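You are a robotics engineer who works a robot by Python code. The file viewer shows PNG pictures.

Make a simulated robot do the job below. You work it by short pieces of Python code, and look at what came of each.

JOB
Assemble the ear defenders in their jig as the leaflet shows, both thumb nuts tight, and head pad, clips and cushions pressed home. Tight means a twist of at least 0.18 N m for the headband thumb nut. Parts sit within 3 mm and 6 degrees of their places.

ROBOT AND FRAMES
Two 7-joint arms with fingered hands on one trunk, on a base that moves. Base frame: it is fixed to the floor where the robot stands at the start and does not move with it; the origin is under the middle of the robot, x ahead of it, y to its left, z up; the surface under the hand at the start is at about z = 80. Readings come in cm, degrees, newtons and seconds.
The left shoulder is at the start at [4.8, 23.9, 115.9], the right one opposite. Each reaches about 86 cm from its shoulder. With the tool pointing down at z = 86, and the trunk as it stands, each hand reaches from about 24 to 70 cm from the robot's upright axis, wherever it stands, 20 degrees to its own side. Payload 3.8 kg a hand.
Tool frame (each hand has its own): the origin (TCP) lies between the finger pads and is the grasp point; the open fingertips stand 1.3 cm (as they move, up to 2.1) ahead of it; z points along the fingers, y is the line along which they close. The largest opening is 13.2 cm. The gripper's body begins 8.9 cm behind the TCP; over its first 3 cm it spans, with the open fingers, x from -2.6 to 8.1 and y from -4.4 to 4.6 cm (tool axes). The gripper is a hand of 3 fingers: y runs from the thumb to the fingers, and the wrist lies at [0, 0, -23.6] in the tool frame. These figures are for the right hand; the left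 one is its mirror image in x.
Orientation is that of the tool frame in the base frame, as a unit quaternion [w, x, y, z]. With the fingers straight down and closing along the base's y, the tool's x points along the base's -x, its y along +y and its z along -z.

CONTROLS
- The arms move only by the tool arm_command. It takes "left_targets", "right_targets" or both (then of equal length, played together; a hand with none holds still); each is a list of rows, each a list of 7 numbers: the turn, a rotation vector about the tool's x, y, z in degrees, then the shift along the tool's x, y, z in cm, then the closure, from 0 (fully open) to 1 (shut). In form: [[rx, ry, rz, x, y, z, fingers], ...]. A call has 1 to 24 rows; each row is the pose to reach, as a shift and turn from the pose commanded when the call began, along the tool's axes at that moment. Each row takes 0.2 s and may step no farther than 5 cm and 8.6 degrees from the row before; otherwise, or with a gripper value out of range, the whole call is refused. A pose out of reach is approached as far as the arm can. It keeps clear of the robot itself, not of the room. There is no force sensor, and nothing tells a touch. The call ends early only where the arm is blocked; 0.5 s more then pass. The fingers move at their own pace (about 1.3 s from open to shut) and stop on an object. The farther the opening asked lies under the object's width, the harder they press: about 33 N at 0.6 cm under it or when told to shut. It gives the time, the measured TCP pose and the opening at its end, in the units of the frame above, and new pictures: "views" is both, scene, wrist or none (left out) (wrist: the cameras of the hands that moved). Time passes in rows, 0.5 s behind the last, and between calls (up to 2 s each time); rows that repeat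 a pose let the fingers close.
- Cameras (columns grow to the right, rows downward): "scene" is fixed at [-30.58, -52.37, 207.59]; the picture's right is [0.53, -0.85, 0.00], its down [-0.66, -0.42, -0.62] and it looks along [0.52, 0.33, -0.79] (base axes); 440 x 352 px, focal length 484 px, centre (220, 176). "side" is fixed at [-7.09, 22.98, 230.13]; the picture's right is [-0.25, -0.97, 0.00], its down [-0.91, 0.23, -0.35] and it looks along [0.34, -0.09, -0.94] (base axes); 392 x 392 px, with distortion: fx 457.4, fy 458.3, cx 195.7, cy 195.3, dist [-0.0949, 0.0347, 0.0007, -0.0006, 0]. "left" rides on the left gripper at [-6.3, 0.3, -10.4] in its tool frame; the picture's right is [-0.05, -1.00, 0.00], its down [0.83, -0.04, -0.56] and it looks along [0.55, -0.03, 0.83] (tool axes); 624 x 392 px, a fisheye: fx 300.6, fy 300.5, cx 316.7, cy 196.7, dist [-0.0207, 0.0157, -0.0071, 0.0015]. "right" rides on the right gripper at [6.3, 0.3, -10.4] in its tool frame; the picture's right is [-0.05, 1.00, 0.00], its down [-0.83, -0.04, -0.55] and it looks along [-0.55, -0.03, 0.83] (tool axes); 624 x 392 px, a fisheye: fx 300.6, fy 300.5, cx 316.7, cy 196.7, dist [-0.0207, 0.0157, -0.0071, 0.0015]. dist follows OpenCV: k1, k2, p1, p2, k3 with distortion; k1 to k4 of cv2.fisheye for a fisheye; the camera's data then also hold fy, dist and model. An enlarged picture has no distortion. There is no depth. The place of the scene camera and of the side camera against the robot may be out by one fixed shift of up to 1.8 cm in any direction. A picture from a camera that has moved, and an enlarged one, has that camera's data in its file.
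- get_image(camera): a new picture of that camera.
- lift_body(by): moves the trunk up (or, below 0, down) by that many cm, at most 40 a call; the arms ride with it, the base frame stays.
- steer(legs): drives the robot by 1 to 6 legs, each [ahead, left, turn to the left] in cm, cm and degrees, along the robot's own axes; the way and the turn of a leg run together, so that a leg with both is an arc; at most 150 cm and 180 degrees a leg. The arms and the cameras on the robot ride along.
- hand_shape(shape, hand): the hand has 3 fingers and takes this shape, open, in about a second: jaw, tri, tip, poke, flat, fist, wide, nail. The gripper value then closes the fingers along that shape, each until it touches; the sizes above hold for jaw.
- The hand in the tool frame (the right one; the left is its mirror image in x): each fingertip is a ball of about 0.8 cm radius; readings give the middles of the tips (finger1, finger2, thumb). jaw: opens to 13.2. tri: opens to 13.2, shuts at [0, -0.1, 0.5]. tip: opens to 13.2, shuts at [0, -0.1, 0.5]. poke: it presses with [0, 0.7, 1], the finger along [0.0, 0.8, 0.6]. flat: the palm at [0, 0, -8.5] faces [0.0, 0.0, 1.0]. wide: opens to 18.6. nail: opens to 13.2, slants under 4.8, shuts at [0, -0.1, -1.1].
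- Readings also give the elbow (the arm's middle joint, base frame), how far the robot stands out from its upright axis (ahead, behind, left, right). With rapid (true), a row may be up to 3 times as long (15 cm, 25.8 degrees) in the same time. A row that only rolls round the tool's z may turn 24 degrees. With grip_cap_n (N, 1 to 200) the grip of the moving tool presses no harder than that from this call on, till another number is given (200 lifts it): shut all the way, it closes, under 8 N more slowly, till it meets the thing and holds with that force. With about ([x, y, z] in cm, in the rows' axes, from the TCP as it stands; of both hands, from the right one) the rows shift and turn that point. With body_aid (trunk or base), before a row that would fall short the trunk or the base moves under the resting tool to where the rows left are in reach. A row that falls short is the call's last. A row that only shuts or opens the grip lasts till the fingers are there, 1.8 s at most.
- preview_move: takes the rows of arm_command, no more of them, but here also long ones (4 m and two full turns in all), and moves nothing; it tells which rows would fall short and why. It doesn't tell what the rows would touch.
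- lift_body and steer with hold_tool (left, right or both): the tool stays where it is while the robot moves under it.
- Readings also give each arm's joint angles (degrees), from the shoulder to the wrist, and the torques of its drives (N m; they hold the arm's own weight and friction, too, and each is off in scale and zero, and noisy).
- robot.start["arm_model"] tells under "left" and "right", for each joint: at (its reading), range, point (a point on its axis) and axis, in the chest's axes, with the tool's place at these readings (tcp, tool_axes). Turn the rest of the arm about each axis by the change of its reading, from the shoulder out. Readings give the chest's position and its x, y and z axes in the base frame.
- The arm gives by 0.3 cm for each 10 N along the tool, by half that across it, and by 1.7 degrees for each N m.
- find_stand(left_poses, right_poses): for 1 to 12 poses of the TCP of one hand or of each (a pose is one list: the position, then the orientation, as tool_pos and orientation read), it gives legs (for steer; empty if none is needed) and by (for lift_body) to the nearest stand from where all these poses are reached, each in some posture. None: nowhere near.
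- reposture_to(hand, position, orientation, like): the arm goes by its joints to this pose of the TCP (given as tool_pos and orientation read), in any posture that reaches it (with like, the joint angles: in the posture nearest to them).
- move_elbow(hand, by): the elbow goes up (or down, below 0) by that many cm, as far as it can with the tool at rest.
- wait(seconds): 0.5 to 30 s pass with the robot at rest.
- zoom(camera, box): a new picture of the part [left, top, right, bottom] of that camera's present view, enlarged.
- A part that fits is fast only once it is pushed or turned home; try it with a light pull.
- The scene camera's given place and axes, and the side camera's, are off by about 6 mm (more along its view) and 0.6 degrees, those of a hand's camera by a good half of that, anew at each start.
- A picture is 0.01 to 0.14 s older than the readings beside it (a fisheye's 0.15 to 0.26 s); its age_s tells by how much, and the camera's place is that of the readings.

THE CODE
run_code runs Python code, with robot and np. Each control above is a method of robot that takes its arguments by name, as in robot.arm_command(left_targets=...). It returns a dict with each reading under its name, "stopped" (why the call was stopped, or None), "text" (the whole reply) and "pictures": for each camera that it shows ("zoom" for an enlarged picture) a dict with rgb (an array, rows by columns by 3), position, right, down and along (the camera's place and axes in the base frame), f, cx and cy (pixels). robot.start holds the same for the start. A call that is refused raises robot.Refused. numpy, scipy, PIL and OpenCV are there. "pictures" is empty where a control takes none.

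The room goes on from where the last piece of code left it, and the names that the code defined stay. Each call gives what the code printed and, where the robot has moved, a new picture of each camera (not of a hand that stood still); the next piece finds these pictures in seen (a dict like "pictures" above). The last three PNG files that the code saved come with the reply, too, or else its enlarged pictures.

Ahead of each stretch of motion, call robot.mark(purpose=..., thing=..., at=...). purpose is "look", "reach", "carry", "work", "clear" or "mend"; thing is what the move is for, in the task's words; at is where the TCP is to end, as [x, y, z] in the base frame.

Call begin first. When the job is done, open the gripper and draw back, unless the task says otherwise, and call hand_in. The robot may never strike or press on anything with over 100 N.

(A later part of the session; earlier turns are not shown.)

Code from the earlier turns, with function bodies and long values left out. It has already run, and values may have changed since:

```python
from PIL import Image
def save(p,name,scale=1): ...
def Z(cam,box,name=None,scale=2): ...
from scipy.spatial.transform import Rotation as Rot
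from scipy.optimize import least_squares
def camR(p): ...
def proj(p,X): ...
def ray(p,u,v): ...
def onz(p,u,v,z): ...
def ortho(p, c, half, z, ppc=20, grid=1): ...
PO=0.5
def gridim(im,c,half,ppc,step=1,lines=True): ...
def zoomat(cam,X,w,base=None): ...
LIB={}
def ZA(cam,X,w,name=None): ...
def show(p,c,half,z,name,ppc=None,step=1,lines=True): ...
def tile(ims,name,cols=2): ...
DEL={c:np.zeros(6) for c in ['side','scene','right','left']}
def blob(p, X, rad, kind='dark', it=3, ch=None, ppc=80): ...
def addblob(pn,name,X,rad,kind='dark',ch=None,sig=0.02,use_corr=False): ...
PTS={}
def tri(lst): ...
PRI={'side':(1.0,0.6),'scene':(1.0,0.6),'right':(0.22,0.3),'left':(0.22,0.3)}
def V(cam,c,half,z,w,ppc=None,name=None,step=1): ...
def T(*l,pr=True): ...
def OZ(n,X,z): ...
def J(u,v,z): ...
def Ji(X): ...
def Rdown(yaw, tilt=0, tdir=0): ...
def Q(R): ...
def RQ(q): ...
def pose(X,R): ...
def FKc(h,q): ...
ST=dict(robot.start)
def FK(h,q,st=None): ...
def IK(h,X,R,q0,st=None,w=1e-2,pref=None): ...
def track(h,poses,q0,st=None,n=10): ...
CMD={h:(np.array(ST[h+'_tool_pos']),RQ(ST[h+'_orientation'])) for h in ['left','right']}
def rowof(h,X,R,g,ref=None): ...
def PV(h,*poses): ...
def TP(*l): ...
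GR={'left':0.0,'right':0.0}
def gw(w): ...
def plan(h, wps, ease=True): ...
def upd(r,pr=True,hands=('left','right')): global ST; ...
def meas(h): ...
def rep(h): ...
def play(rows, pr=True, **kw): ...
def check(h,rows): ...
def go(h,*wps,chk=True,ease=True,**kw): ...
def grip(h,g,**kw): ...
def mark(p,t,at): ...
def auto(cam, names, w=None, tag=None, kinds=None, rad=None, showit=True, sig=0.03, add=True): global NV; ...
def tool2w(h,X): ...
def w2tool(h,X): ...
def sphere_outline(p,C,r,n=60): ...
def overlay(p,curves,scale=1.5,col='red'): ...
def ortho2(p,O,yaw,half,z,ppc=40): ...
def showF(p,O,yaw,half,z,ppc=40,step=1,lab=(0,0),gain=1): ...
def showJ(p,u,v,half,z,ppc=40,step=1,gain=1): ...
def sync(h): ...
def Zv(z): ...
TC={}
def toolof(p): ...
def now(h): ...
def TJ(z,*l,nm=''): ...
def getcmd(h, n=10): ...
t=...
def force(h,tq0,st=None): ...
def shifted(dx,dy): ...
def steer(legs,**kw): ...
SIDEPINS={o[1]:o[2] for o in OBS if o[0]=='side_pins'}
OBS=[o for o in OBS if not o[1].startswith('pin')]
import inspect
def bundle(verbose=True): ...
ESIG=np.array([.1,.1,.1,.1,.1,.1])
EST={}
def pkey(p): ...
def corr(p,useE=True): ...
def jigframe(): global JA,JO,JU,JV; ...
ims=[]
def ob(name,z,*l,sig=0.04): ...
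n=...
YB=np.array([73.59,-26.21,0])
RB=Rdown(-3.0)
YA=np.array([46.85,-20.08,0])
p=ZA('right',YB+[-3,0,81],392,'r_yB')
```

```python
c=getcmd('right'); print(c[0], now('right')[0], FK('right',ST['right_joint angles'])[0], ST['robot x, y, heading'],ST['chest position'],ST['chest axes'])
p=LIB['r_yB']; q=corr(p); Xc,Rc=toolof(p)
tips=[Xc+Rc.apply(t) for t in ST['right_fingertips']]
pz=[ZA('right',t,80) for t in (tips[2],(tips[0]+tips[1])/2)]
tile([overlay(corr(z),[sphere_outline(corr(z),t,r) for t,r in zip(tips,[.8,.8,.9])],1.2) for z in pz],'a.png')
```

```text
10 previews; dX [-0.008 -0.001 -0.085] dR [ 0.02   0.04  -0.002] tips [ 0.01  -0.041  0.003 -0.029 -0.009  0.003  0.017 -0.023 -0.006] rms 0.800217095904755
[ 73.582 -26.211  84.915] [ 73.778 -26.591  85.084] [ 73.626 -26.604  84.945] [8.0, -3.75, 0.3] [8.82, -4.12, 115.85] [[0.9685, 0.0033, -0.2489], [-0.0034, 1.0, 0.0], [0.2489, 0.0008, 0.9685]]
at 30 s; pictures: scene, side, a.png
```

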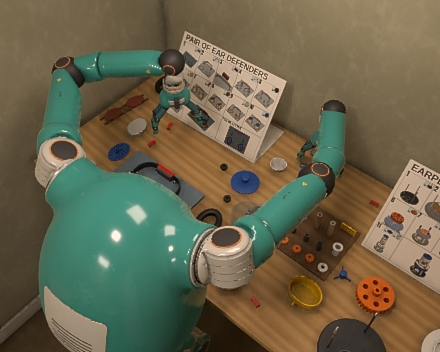

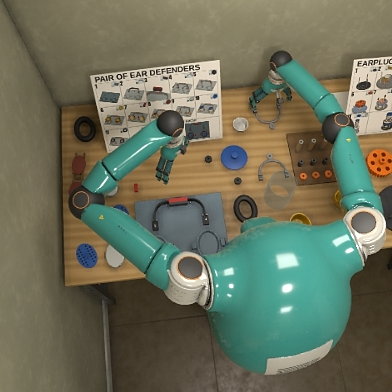

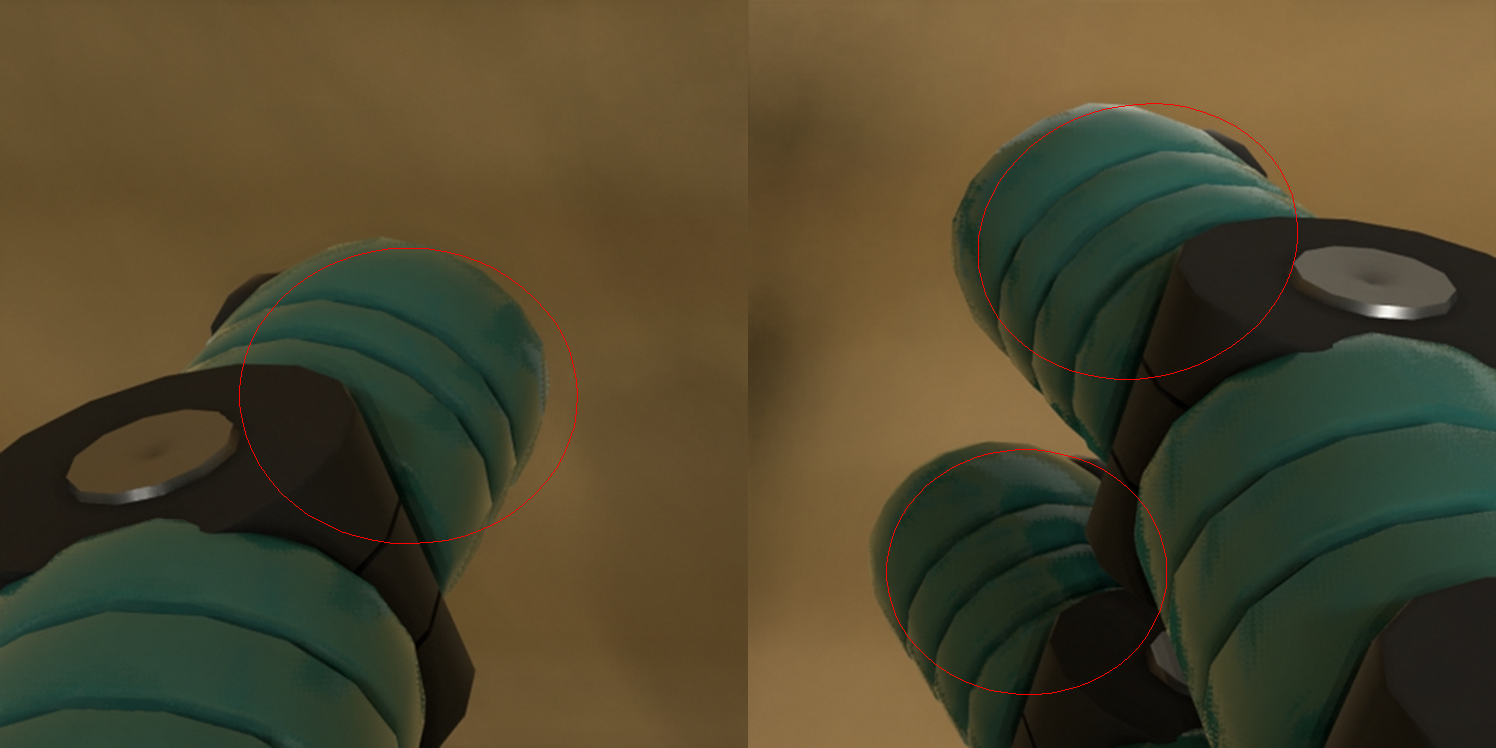

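```python
TC['left']=(np.array([-6.3,0.3,-10.4]),TC['left'][1]); TC['right']=(np.array([6.3,0.3,-10.4]),TC['right'][1])
from scipy.ndimage import map_coordinates, gaussian_filter
def samp(img,uv): return map_coordinates(img,[uv[...,1]-PO,uv[...,0]-PO],order=1,mode='nearest')
def tipfit(h,show_=True):
    base=robot.get_image(camera=h)['pictures'][h]; base['cam']=h; Xc,Rc=toolof(base); T0=np.array(ST[h+'_fingertips']); E=[];ims=[]
    for k in range(3):
        z=ZA(h,Xc+Rc.apply(T0[k]),70); q=corr(z,False); rgb=z['rgb'].astype(float); g=gaussian_filter((rgb[...,1]-rgb[...,0])/(rgb.sum(-1)+20),1.5)
        C=Xc+Rc.apply(T0[k]); r=[.8,.8,.9][k]; o=sphere_outline(q,C,r,72); dirv=Rc.apply([0,-np.sign(T0[k][1])*0.85,0.5]); n=(o-C)/r
        vd=C-q['position']; vd/=np.linalg.norm(vd); dv=dirv-vd*(dirv@vd); dv/=np.linalg.norm(dv)
        sel=(n@dv)>0.3; s=np.linspace(-.35,.35,71); pts=[]
        for oo,nn in zip(o[sel],n[sel]):
            pr=samp(g,proj(q,oo+s[:,None]*nn)); d=-np.gradient(pr); i=np.argmax(d)
            if pr[:10].mean()-pr[-10:].mean()>0.08: E.append((k,Rc.inv().apply(nn),s[i])); pts.append(oo+s[i]*nn)
        ims.append(overlay(q,[o]+pts,0.6))
    A=np.array([np.r_[n,k<2,k==2] for k,n,s in E]); b=np.array([s for k,n,s in E])
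    s=least_squares(lambda x:np.r_[(A@x-b)/0.05,x[:3]/0.3,x[3:]/0.03],np.zeros(5),loss='soft_l1'); print(h,len(E),'tip offset (tool)',s.x)
    return s.x[:3],ims
o1,i1=tipfit('right'); o2,i2=tipfit('left'); tile(i1+i2,'a.png',3)
```

```text
right 88 tip offset (tool) [ 0.006 -0.043 -0.239 -0.018 -0.017]
left 68 tip offset (tool) [-0.294 -0.037 -0.319 -0.081  0.171]
at 30 s; pictures: a.png
```

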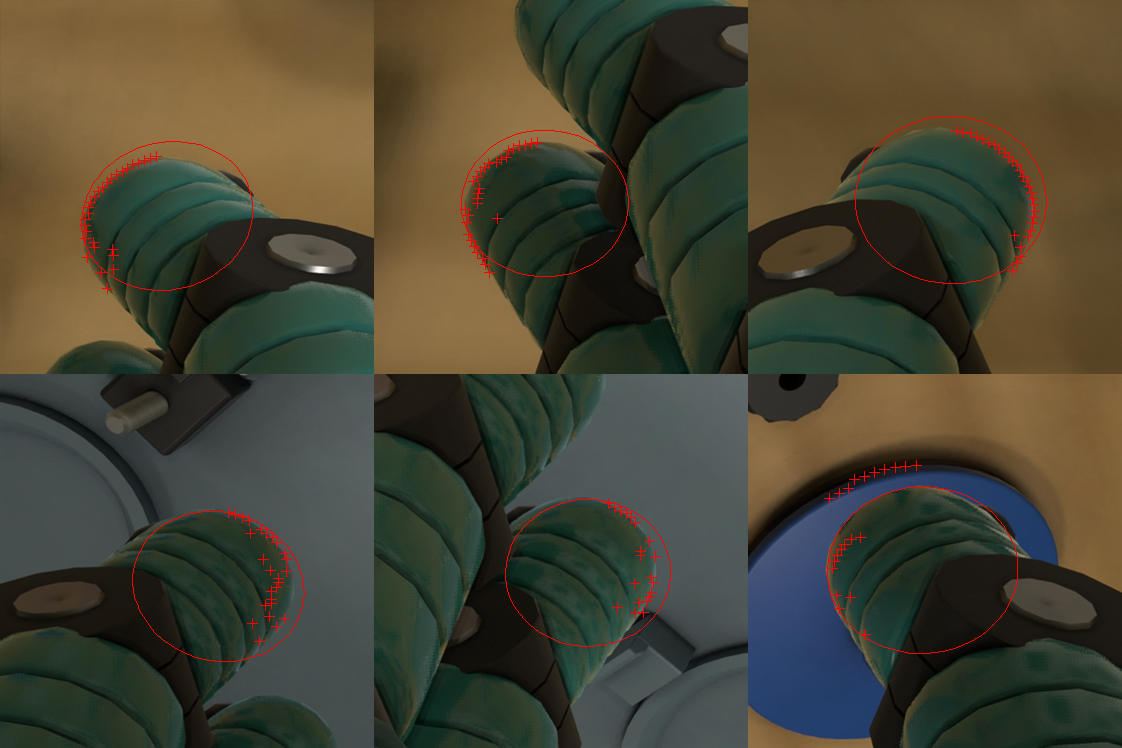

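```python
TIPOFF={'right':np.array([0,-0.04,-0.2]),'left':np.array([0,0.03,-0.1])}
def vtool(p):
    X,R=toolof(p); X=X+R.apply(TIPOFF[p['cam']])
    a=corr(p,False); b=corr(p); dR=Rot.from_matrix(camR(b)@camR(a).T)
    return b['position']+dR.apply(X-a['position']),dR*R
def dirs(yaw): a=np.radians(yaw); return np.array([np.cos(a),np.sin(a),0]),np.array([-np.sin(a),np.cos(a),0])
Xv,Rv=vtool(LIB['r_yB']); u,v=dirs(-3)
tgt=YB+0.12*u+0.16*v+Zv(81.6+0.1); d=tgt-Xv; print(Xv,d)
X0,R0=CMD['right']; X1=X0+d
rows=[(X0+d*[1,1,0.3],R0,GR['right']),(X0+d*[1,1,0.75],R0,GR['right']),(X1,R0,GR['right'])]
play({'right':rows})
p=ZA('right',YB+[-3,0,81],392,'r_yB2'); print(vtool(p)[0])
showF(p,YB,-3,(9.5,8),81.45,55,1,(0,0),1.3).save('a.png')
```

```text
[ 73.681 -26.719  85.074] [ 0.037  0.663 -3.374]
t=30.5 right at [ 73.54 -25.46  81.59] d=[-0.087  0.087 -0.036] dR=[ 0.109 -0.232  0.25 ] w=12.35 elbow=[44.76, -32.19, 110.52] v=-46.9
   q=[88.8, 30.8, -69.6, 31.6, 84.1, -80.4, -68.5] tq=[20.03, 5.7, 2.15, 1.43, 0.07, 0.12, -0.12]
   tips=[[1.19, 7.04, 0.46], [-1.17, 7.01, 0.46], [-0.03, -7.07, 0.37]]
[ 73.535 -25.82   81.749]
at 30 s; pictures: scene, right, side, a.png
```

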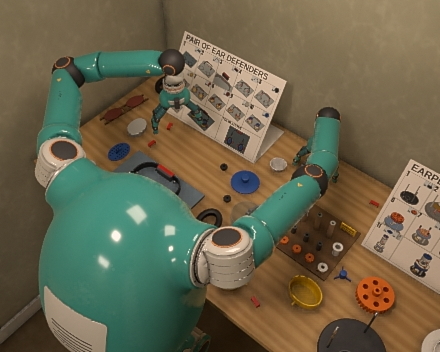

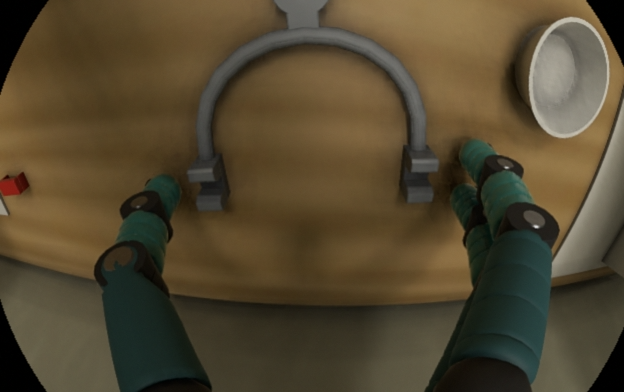

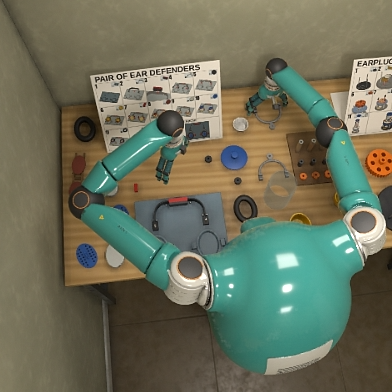

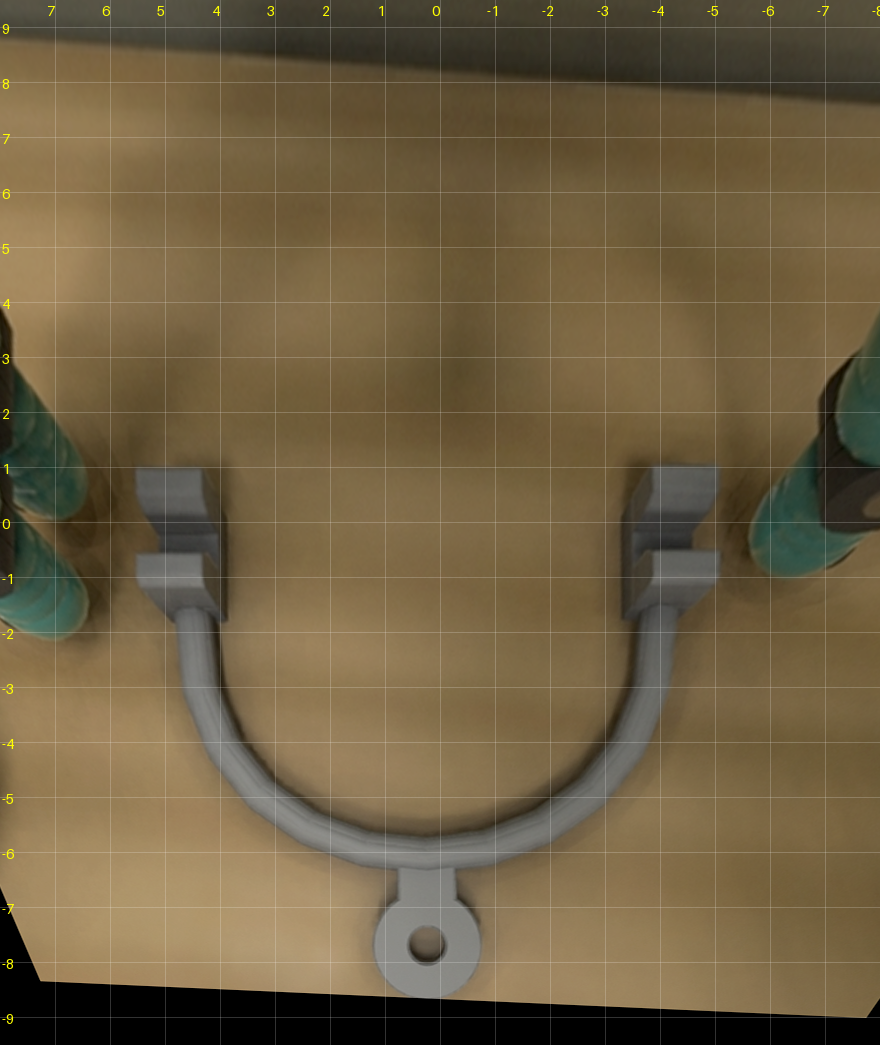

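```python
X0,R0=CMD['right']; X1=X0+[0,-0.1,-0.22]
play({'right':[(X1,R0,GR['right']),(X1,R0,gw(9.6))]})
p=ZA('right',YB+[-3,0,81],392,'r_yB3'); print(vtool(p)[0])
showF(p,YB,-3,(9.5,8),81.45,55,1,(0,0),1.3).save('a.png')
```

```text
t=31.9 right at [ 73.5  -25.63  81.6 ] d=[-0.127  0.017  0.194] dR=[-0.115  0.003  0.136] w=9.92 elbow=[44.88, -32.21, 110.31] v=-46.9
   q=[88.9, 30.4, -69.7, 31.0, 83.9, -80.4, -68.7] tq=[19.14, 5.4, 1.37, 1.09, 0.28, -0.11, -0.1]
   tips=[[1.16, 5.71, 0.72], [-1.14, 5.72, 0.6], [-0.01, -5.82, 0.54]]
[ 73.502 -25.803  81.682]
at 32 s; pictures: scene, right, side, a.png
```

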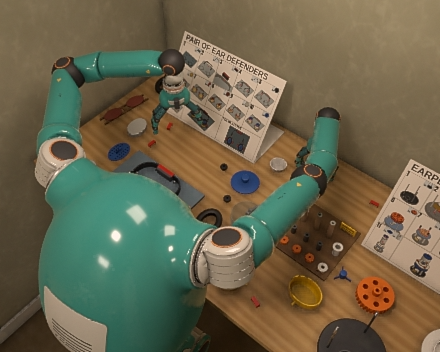

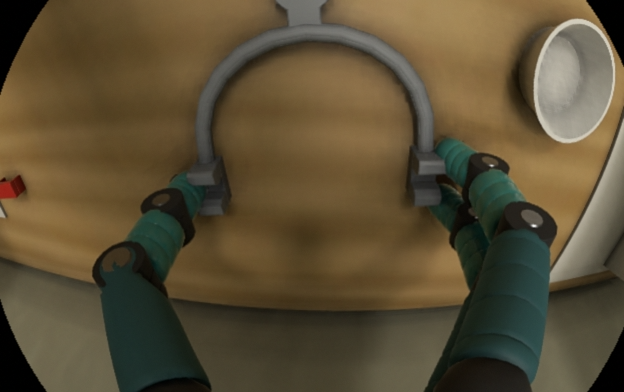

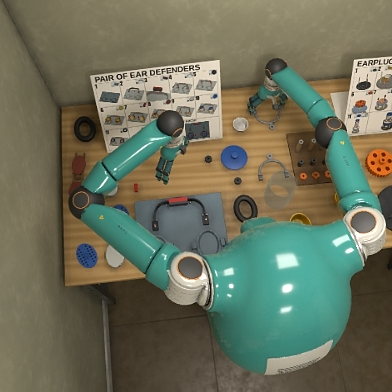

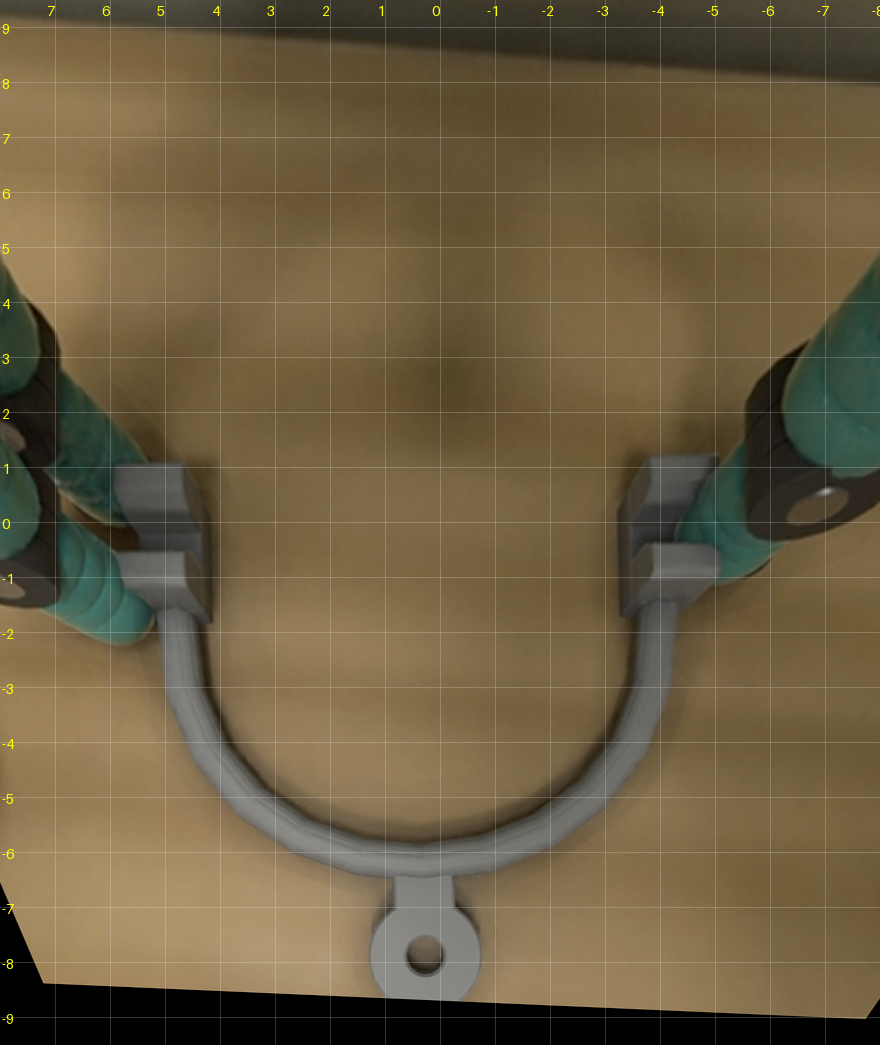

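```python
X0,R0=CMD['right']
mark('carry','yoke',[52,-39,100])
go('right',(X0+Zv(5),None,None,2.5,2),([61,-33,98],Rdown(40),None,None,5),([52,-39,100],Rdown(80)))
p=ZA('right',tool2w('right',[3,0,0]),392,'r_hold'); Xv,Rv=vtool(p)
showF(p,Xv,80,(9.5,8),Xv[2]-0.1,50,1,(0,0),1.3).save('a.png')
```

```text
13 rows; every row is in reach
t=35.0 right at [ 51.95 -38.8   99.84] d=[-0.05  0.2  -0.16] dR=[ 0.235 -0.102  0.022] w=9.9 elbow=[27.62, -55.96, 121.99] v=-72.7
   q=[83.7, 89.1, -59.7, 108.9, 100.6, -91.5, -128.9] tq=[12.35, 6.56, 5.2, -0.43, 0.22, -0.03, 0.03]
   tips=[[1.16, 5.71, 0.72], [-1.14, 5.72, 0.6], [-0.03, -5.99, 0.5]]
at 35 s; pictures: scene, right, side, a.png
```

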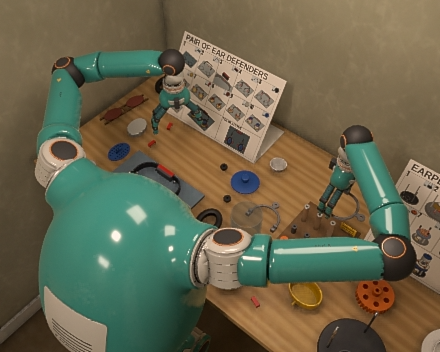

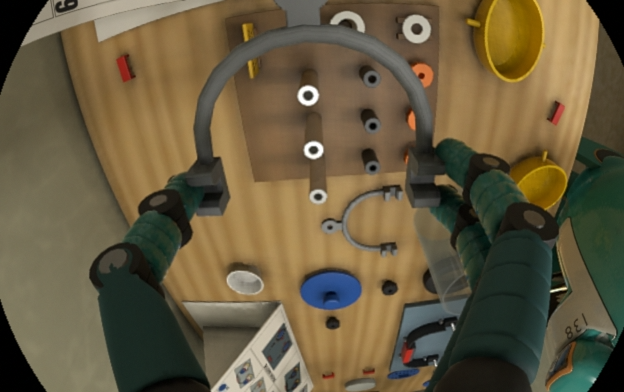

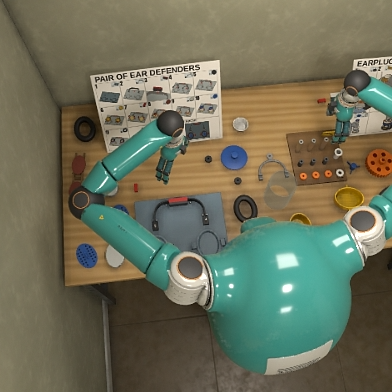

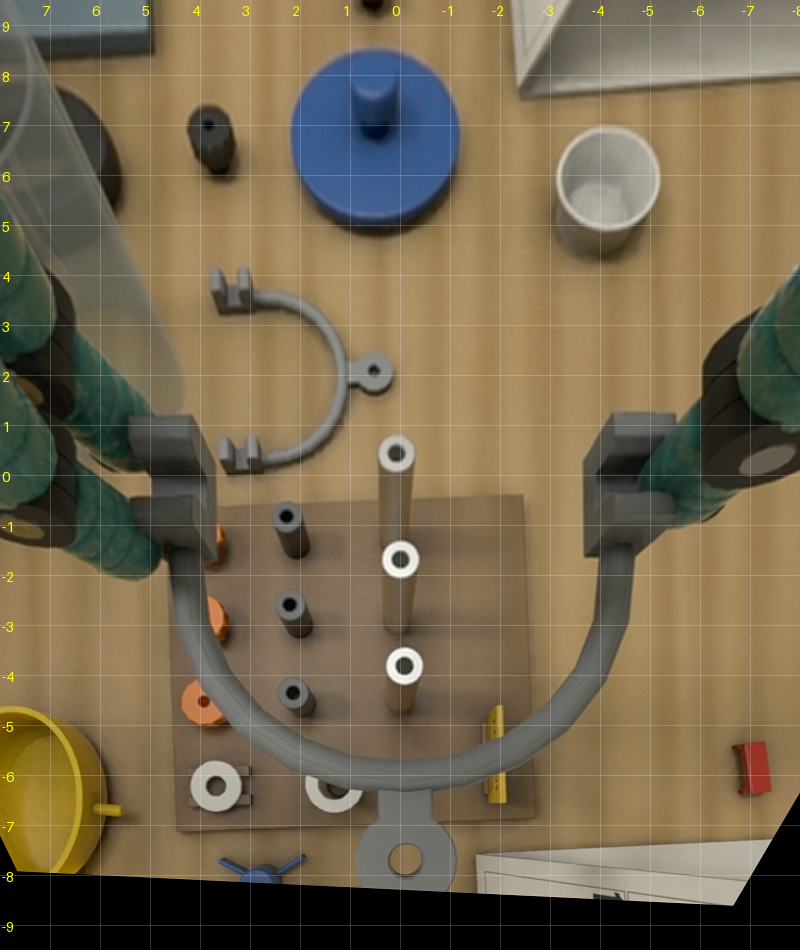

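```python
RA=Rdown(-8.2,5,171.8); ax=-RA.apply([0,0,1])
GA=YA+Zv(81.8)
mark('reach','yoke',GA)
go('left',(GA+ax*16+[1.5,3,0],RA,gw(12.4),None,6),(GA+ax*9,RA,None,3.5,1),(GA+ax*3.5,RA,None,2.5))
p=ZA('left',YA+[3,0,81],392,'l_yA'); print(vtool(p)[0])
I=showF(p,YA,-8.2,(9.5,8),81.45,50,1,(0,0),1.3)
p2=ZA('right',[44,-19,90],200,'r_look'); p3=ZA('side',[44,-19,90],80,'s_look')
tile([I,Image.fromarray(p2['rgb']).resize((900,900))],'a.png')
```

```text
13 rows; every row is in reach
t=38.0 left at [ 47.22 -19.94  85.27] d=[ 0.068  0.184 -0.017] dR=[-0.024 -0.174  0.053] w=12.32 elbow=[43.31, 9.32, 111.07] v=-6.0
   q=[97.5, 5.1, -74.7, 70.0, -95.4, 87.9, -14.3] tq=[13.9, 2.68, 6.04, 0.88, 0.05, -0.05, -0.15]
   tips=[[-1.2, 7.0, 0.52], [1.21, 7.0, 0.47], [-0.09, -7.1, 0.48]]
[ 47.355 -19.839  85.224]
at 38 s; pictures: scene, left, side, a.png
```

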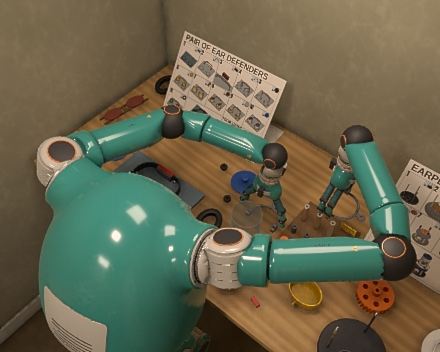

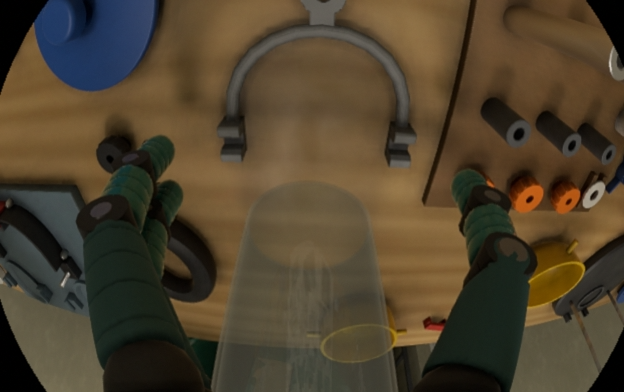

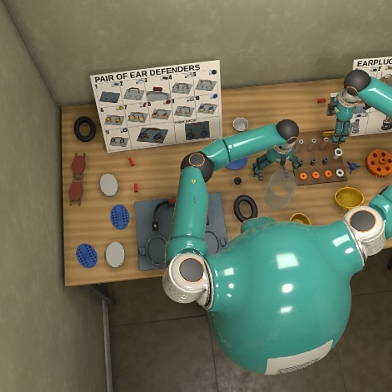

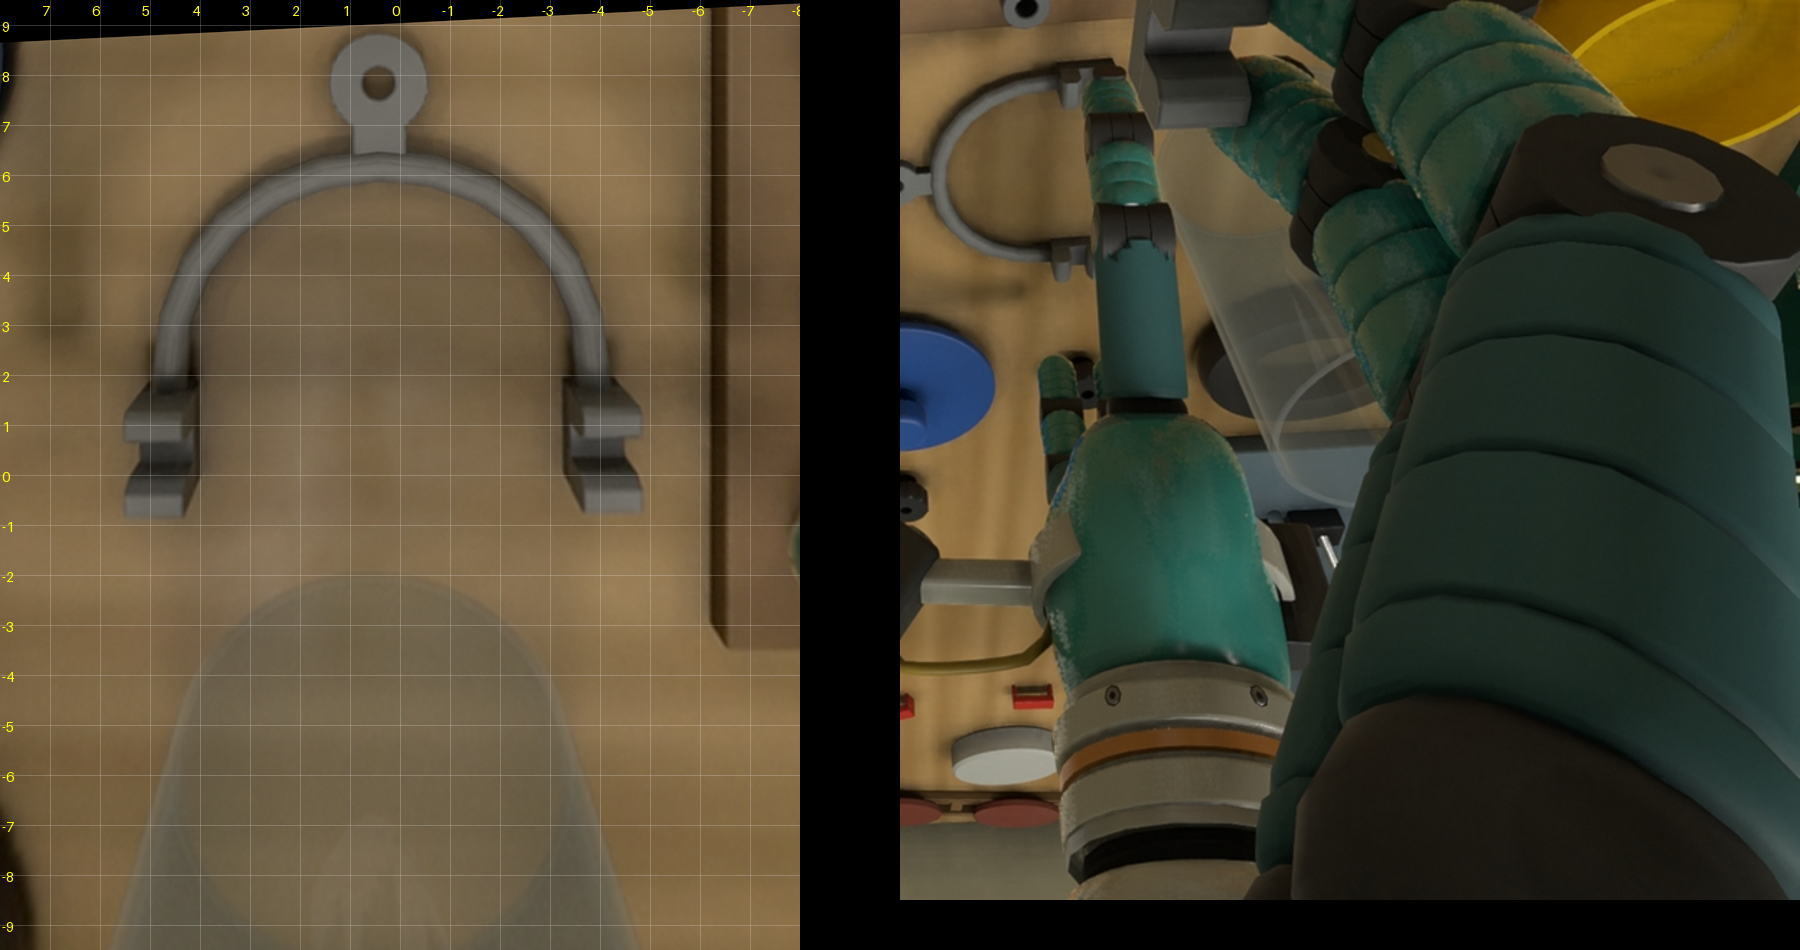

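```python
o,i1=tipfit('left')
PTS['eyeA']
ims=auto('left',['eyeA'],w=120)+auto('left',['o1','o2'])+auto('right',['o0','o1','o2'])+auto('right',['n1','n2'])
tile(i1+ims,'a.png',6)
bundle(2)
p=LIB['r_look']; q=corr(p); Xl,Rl=meas('left'); d=ray(q,405/900*624,522/900*624); n=Rl.apply([0,1,0]); t=((Xl-1.0*n-q['position'])@n)/(d@n); print('block corner',w2tool('left',q['position']+t*d))
print(vtool(LIB['l_yA'])[0])
showF(LIB['l_yA'],YA,-8.2,(9.5,8),81.45,50,1,(0,0),1.3).save('b.png')
```

```text
left 87 tip offset (tool) [-0.049  0.086 -0.21  -0.014 -0.021]
code10:18: RuntimeWarning: invalid value encountered in scalar divide
  X[0]+=rad-((w*yy).sum()/w.sum()+.5)/ppc; X[1]+=rad-((w*xx).sum()/w.sum()+.5)/ppc
eyeA [nan nan]; 
o1 [ 0.461 -0.202]; o2 [ 1.324 -0.299]; 
o0 [0.269 0.277]; o1 [0.047 0.16 ]; o2 [0.044 0.186]; 
n1 [0.092 0.343]; n2 [0.038 0.27 ]; 
Traceback (most recent call last):
  File "code53", line 6, in <module>
    bundle(2)
    ~~~~~~^^^
  File "code44", line 25, in bundle
    s=least_squares(res,x0,loss='soft_l1',f_scale=2.5)
ValueError: Initial guess is outside of provided bounds
at 38 s; pictures: none, as the robot has not moved
```

```python
OBS=[o for o in OBS if np.all(np.isfinite(o[2]))]
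tile(i1+ims,'a.png',6); print([(o[0],o[1]) for o in OBS[-8:]])
```

```text
[('scene_yokeB', 'fB2'), ('left_v15', 'o1'), ('left_v15', 'o2'), ('right_v16', 'o0'), ('right_v16', 'o1'), ('right_v16', 'o2'), ('right_v17', 'n1'), ('right_v17', 'n2')]
at 38 s; pictures: none, as the robot has not moved
```

View /workdir/runs/start0/a.png

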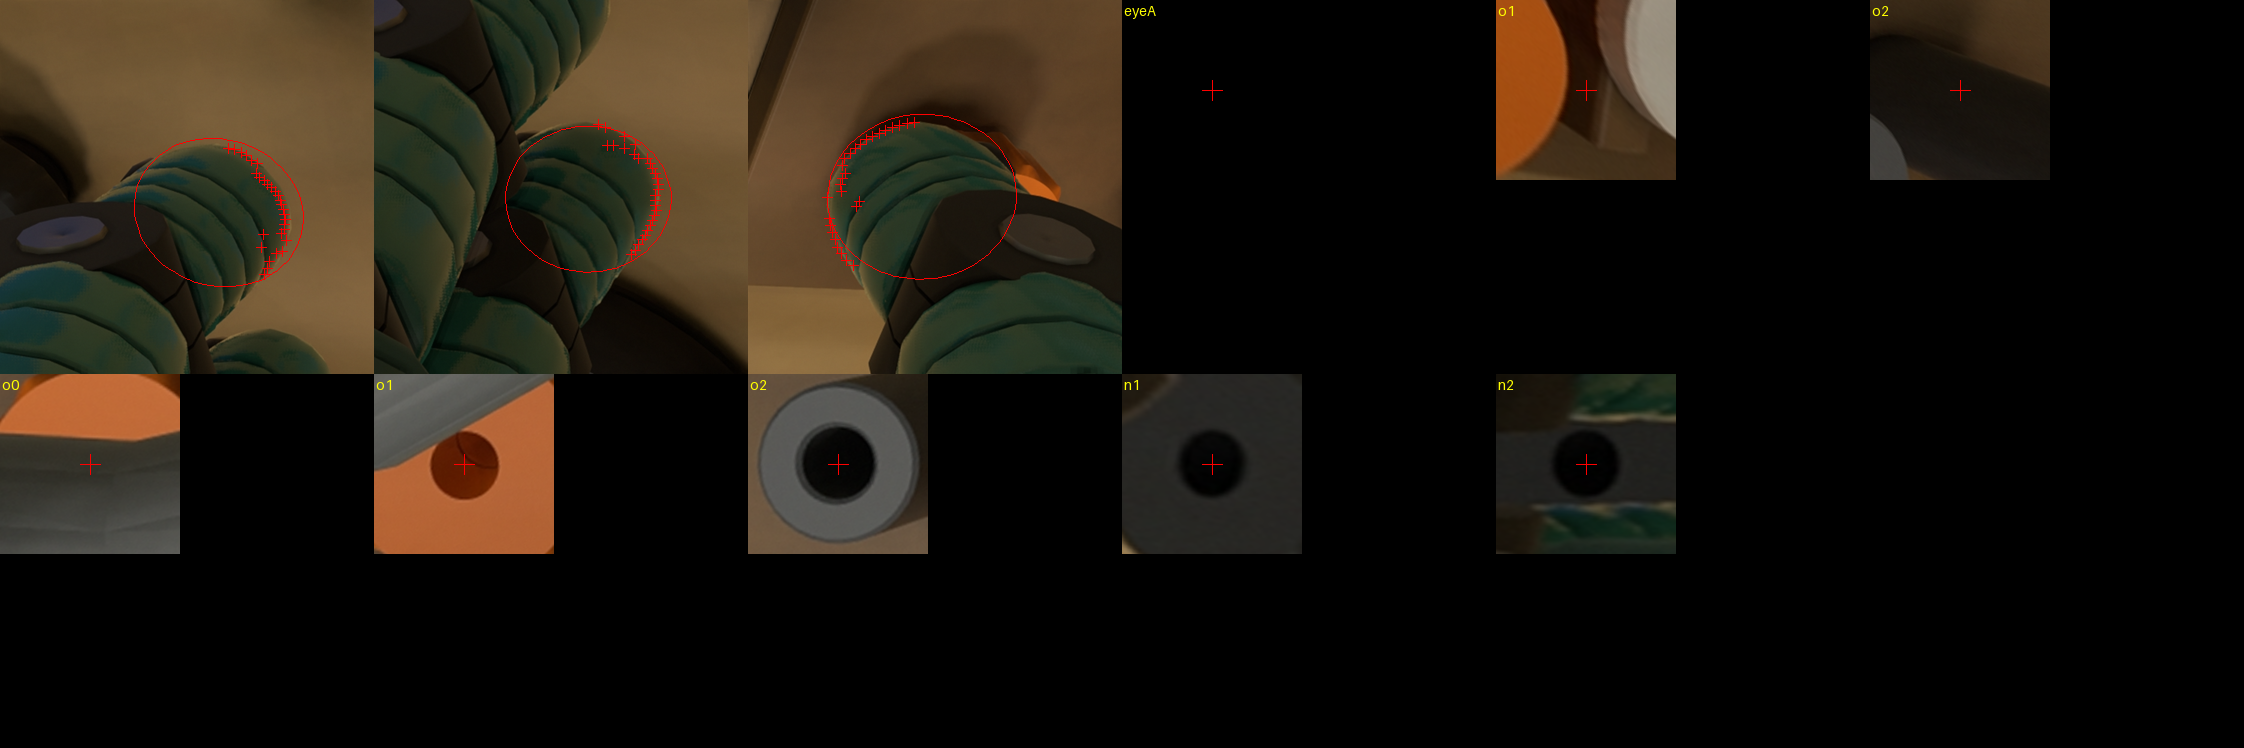

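```python
OBS=[o for o in OBS if not(o[0]=='left_v15' or (o[0]=='right_v16' and o[1]=='o0'))]
p=LIB['left_v15']
tile([show(corr(p),PTS[n],2,PTS[n][2],None,ppc=100) for n in ['o1','o2']]+[show(corr(LIB['l_yA']),PTS['eyeA'],2,80.45,None,ppc=100),show(corr(ZA('left',PTS['n2'],70,'l_n2')),PTS['n2'],2,PTS['n2'][2],None,ppc=100)],'b.png',4)
print([PTS[n] for n in ['o1','o2','eyeA','n2']])
```

```text
[array([ 42.06 , -38.655,  82.635]), array([ 47.693, -34.899,  83.89 ]), array([ 54.602, -21.189,  80.38 ]), array([47.832, -7.074, 81.79 ])]
at 38 s; pictures: b.png
```

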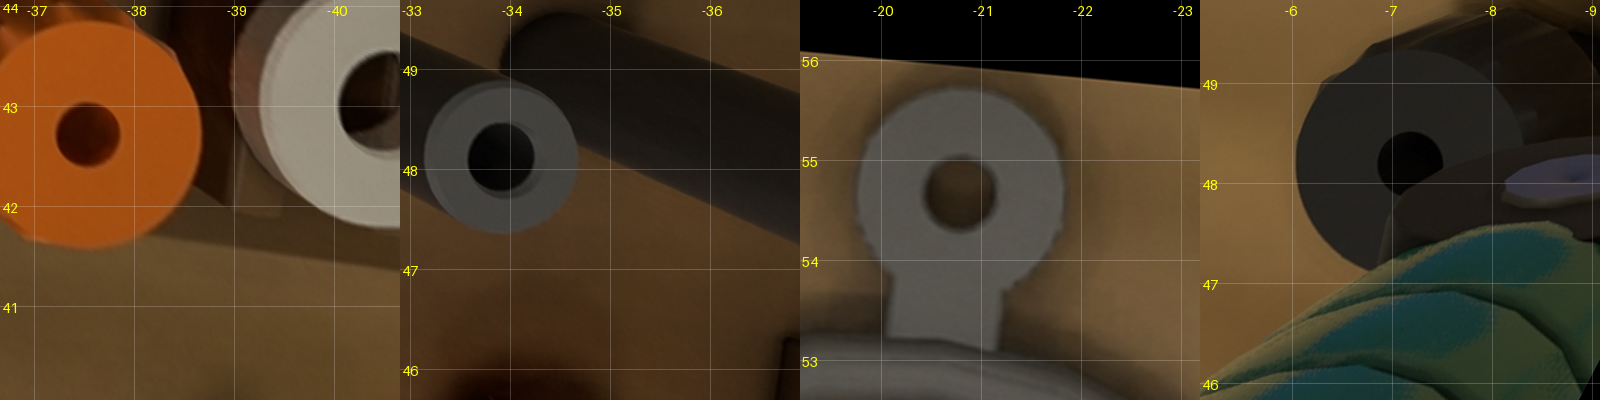

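```python
ob('o1',PTS['o1'][2],('left_v15',42.73,-37.53),sig=0.03); ob('o2',PTS['o2'][2],('left_v15',48.13,-33.91),sig=0.03); ob('eyeA',80.45,('l_yA',54.68,-20.79),sig=0.03); ob('n2',PTS['n2'][2],('l_n2',48.2,-7.18),sig=0.03)
ESIG=np.array([.2,.2,.2,.2,.2,.2]); TIPOFF['left']=np.array([-0.03,0.07,-0.18])
bundle(2)
for n in ['eyeA','eyeB','n1','n2','pin5','pin7','g1_0','g2_0']: print(n,PTS[n])
p=LIB['r_look']; q=corr(p); Xl,Rl=vtool(LIB['l_yA']); d=ray(q,405/900*624,522/900*624); n=Rl.apply([0,1,0]); t=((Xl-1.0*n-q['position'])@n)/(d@n); print('block corner',Rl.inv().apply(q['position']+t*d-Xl))
print(Xl,np.degrees((Rl*RA.inv()).as_rotvec()))
showF(LIB['l_yA'],YA,-8.2,(9.5,8),81.45,50,1,(0,0),1.3).save('b.png')
```

```text
side [ 0.524 -0.097  0.654 -0.175 -0.007  0.002] +- [0.425 0.484 0.422 0.181 0.153 0.146]
scene [0.243 0.028 0.798 0.069 0.314 0.032] +- [0.413 0.447 0.438 0.167 0.15  0.148]
right [-0.006 -0.154  0.023 -0.069  0.152 -0.158] +- [0.14  0.158 0.163 0.164 0.153 0.166]
left [-0.011 -0.028 -0.216  0.027 -0.028  0.205] +- [0.136 0.153 0.172 0.191 0.184 0.165]
('left', 49.56, 42.96, 110.72) [-0.088 -0.017 -0.056 -0.007 -0.074 -0.013]
('left', 54.46, -20.6, 94.96) [ 0.136  0.256 -0.214 -0.059  0.086  0.038]
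('left', 56.16, 18.62, 110.34) [ 0.051 -0.194  0.091  0.055  0.021  0.05 ]
('left', 63.62, 18.78, 99.12) [-0.106 -0.053 -0.003  0.023 -0.045  0.014]
('right', 30.78, -0.62, 117.88) [ 0.025 -0.021 -0.002  0.014  0.034 -0.053]
('right', 30.79, -0.63, 117.87) [-0.022 -0.043 -0.094 -0.118  0.047 -0.022]
('right', 38.99, -4.71, 117.92) [0.029 0.039 0.081 0.068 0.002 0.043]
('right', 50.68, -45.26, 110.3) [-0.037 -0.099  0.033  0.004 -0.016 -0.037]
rms 0.008 worst [('scene_yokeB', 'eyeB', 0.034), ('side_y2A', 'eyeA', 0.031), ('side_y2B', 'eyeB', 0.024)] sd pin5 [0.148 0.152 0.233]
eyeA [ 54.588 -21.014  80.44 ]
eyeB [ 65.872 -25.671  80.407]
n1 [58.488  0.848 81.782]
n2 [47.882 -6.964 81.778]
pin5 [40.652 23.667 82.314]
pin7 [38.412  6.828 82.27 ]
g1_0 [48.683 36.778 80.431]
g2_0 [37.59  51.162 80.476]
block corner [  3.976  -1.    -10.68 ]
[ 47.305 -19.954  85.634] [-0.054 -0.13   0.025]
at 38 s; pictures: b.png
```

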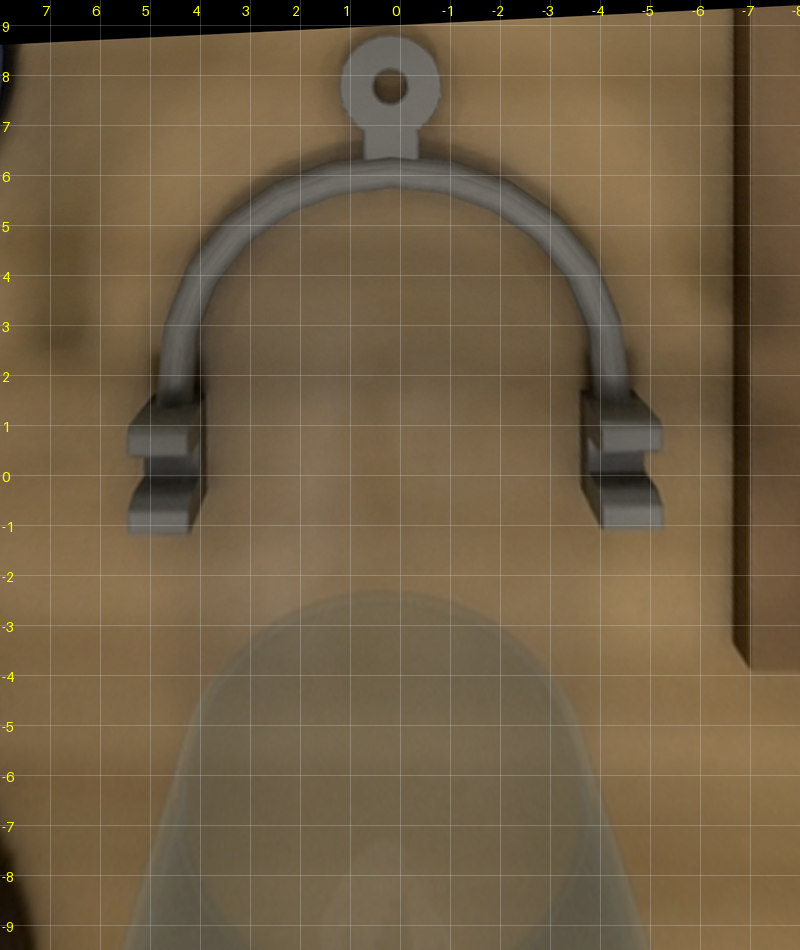

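```python
u,v=dirs(-7.6); RA=Rdown(-7.6,7.5,172.4)
tgt=YA+0.02*u+0.09*v+Zv(81.72); d=tgt-Xl; print(d)
X0,R0=CMD['left']; g=GR['left']
play({'left':[(X0+d*[0.3,0.7,0.25],RA,g),(X0+d*[0.7,1,0.7],RA,g),(X0+d,RA,g)]})
p=ZA('left',YA+[3,0,81],392,'l_yA2'); Xv,Rv=vtool(p); print(Xv)
showF(p,Xv,-7.6,(9.5,8),Xv[2]-0.25,50,1,(0,0),1.3).save('a.png')
```

```text
[-0.424 -0.04  -3.914]
t=39.0 left at [ 47.11 -20.28  81.72] d=[ 0.382 -0.117  0.348] dR=[-1.537 -0.045  0.003] w=12.3 elbow=[42.67, 8.76, 108.79] v=-6.7
   q=[94.1, 3.0, -76.1, 65.3, -95.6, 84.9, -17.5] tq=[10.78, 1.14, 2.82, 0.48, -0.32, -0.2, 0.03]
   tips=[[-1.2, 7.0, 0.52], [1.21, 7.0, 0.47], [-0.03, -7.33, 0.38]]
[ 47.031 -20.291  81.695]
at 39 s; pictures: scene, right, left, side, a.png
```

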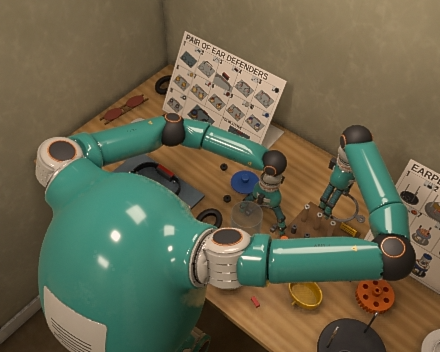

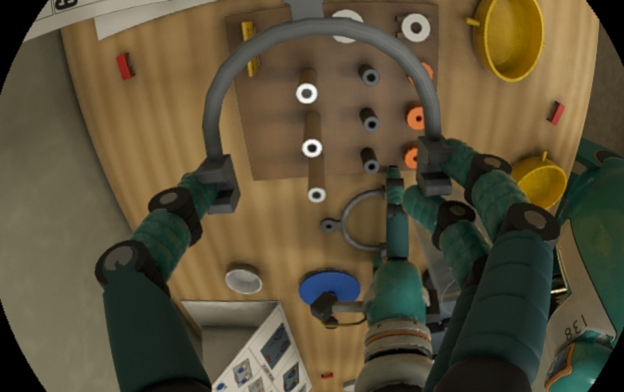

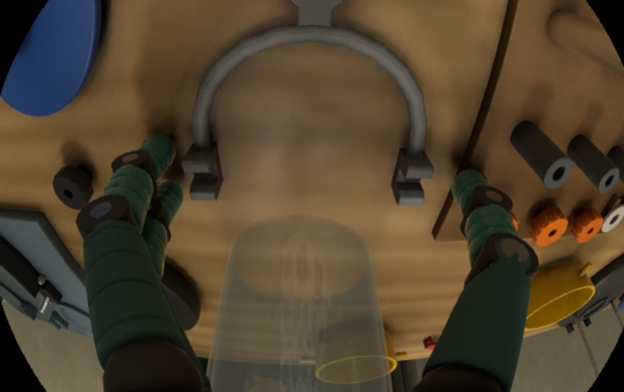

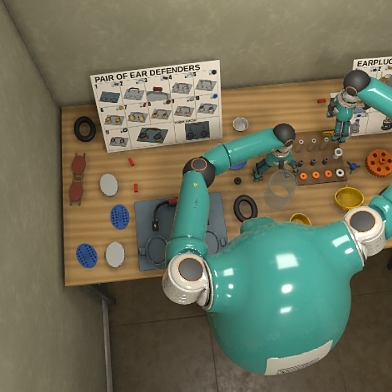

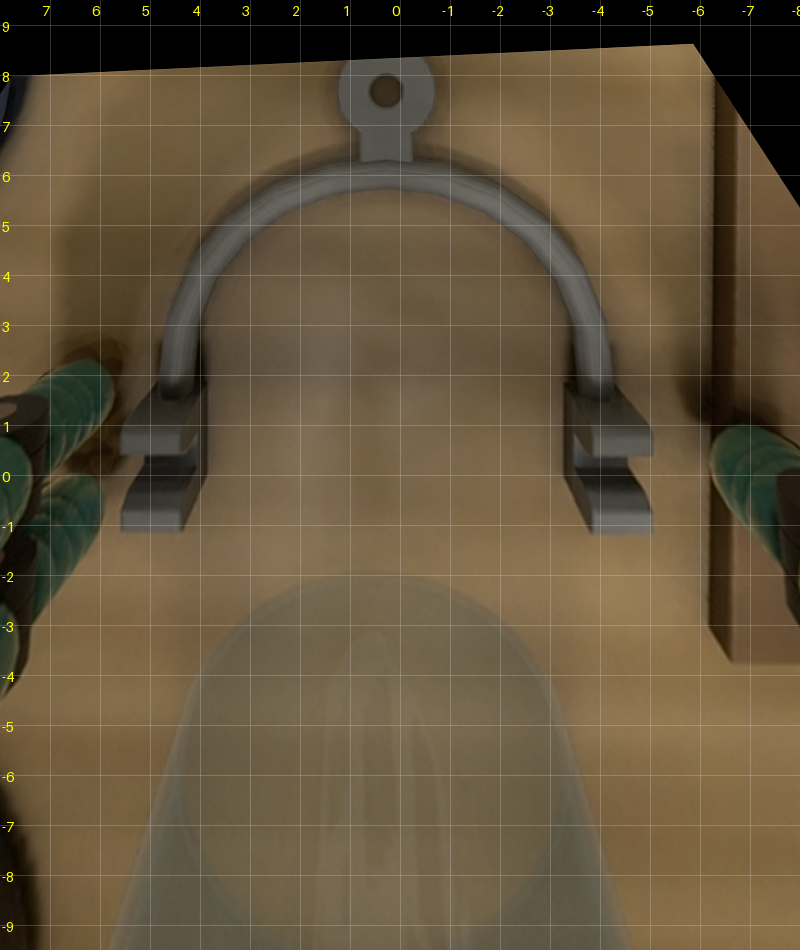

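```python
rep('right')
p=ZA('right',tool2w('right',[3,0,0]),392,'r_hold2'); Xv,Rv=vtool(p)
I=showF(p,Xv,80,(9.5,8),Xv[2]-0.1,50,1,(0,0),1.3)
p2=ZA('scene',tool2w('right',[3,0,0]),73,'sc_hold'); p3=ZA('side',tool2w('right',[3,0,0]),65,'s_hold')
tile([I,Image.fromarray(p2['rgb']).resize((1000,800),Image.BICUBIC)],'a.png')
ims=auto('scene',['o0','o1','o2'],w=73,add=False)
```

```text
t=39.0 right at [ 52.   -38.85  99.91] d=[ 0.    0.15 -0.09] dR=[ 0.162 -0.014 -0.227] w=9.06 elbow=[27.93, -56.24, 122.35] v=-73.0
   q=[83.7, 89.0, -59.8, 108.7, 100.6, -91.6, -128.8] tq=[11.89, 6.89, 4.79, -0.26, 0.07, 0.05, 0.0]
   tips=[[1.2, 5.9, 0.42], [-1.17, 4.39, 0.6], [-0.01, -5.21, 0.52]]
o0 [0.746 0.594]; o1 [-1.281 -0.94 ]; o2 [ 0.028 -0.027];
at 39 s; pictures: a.png
```

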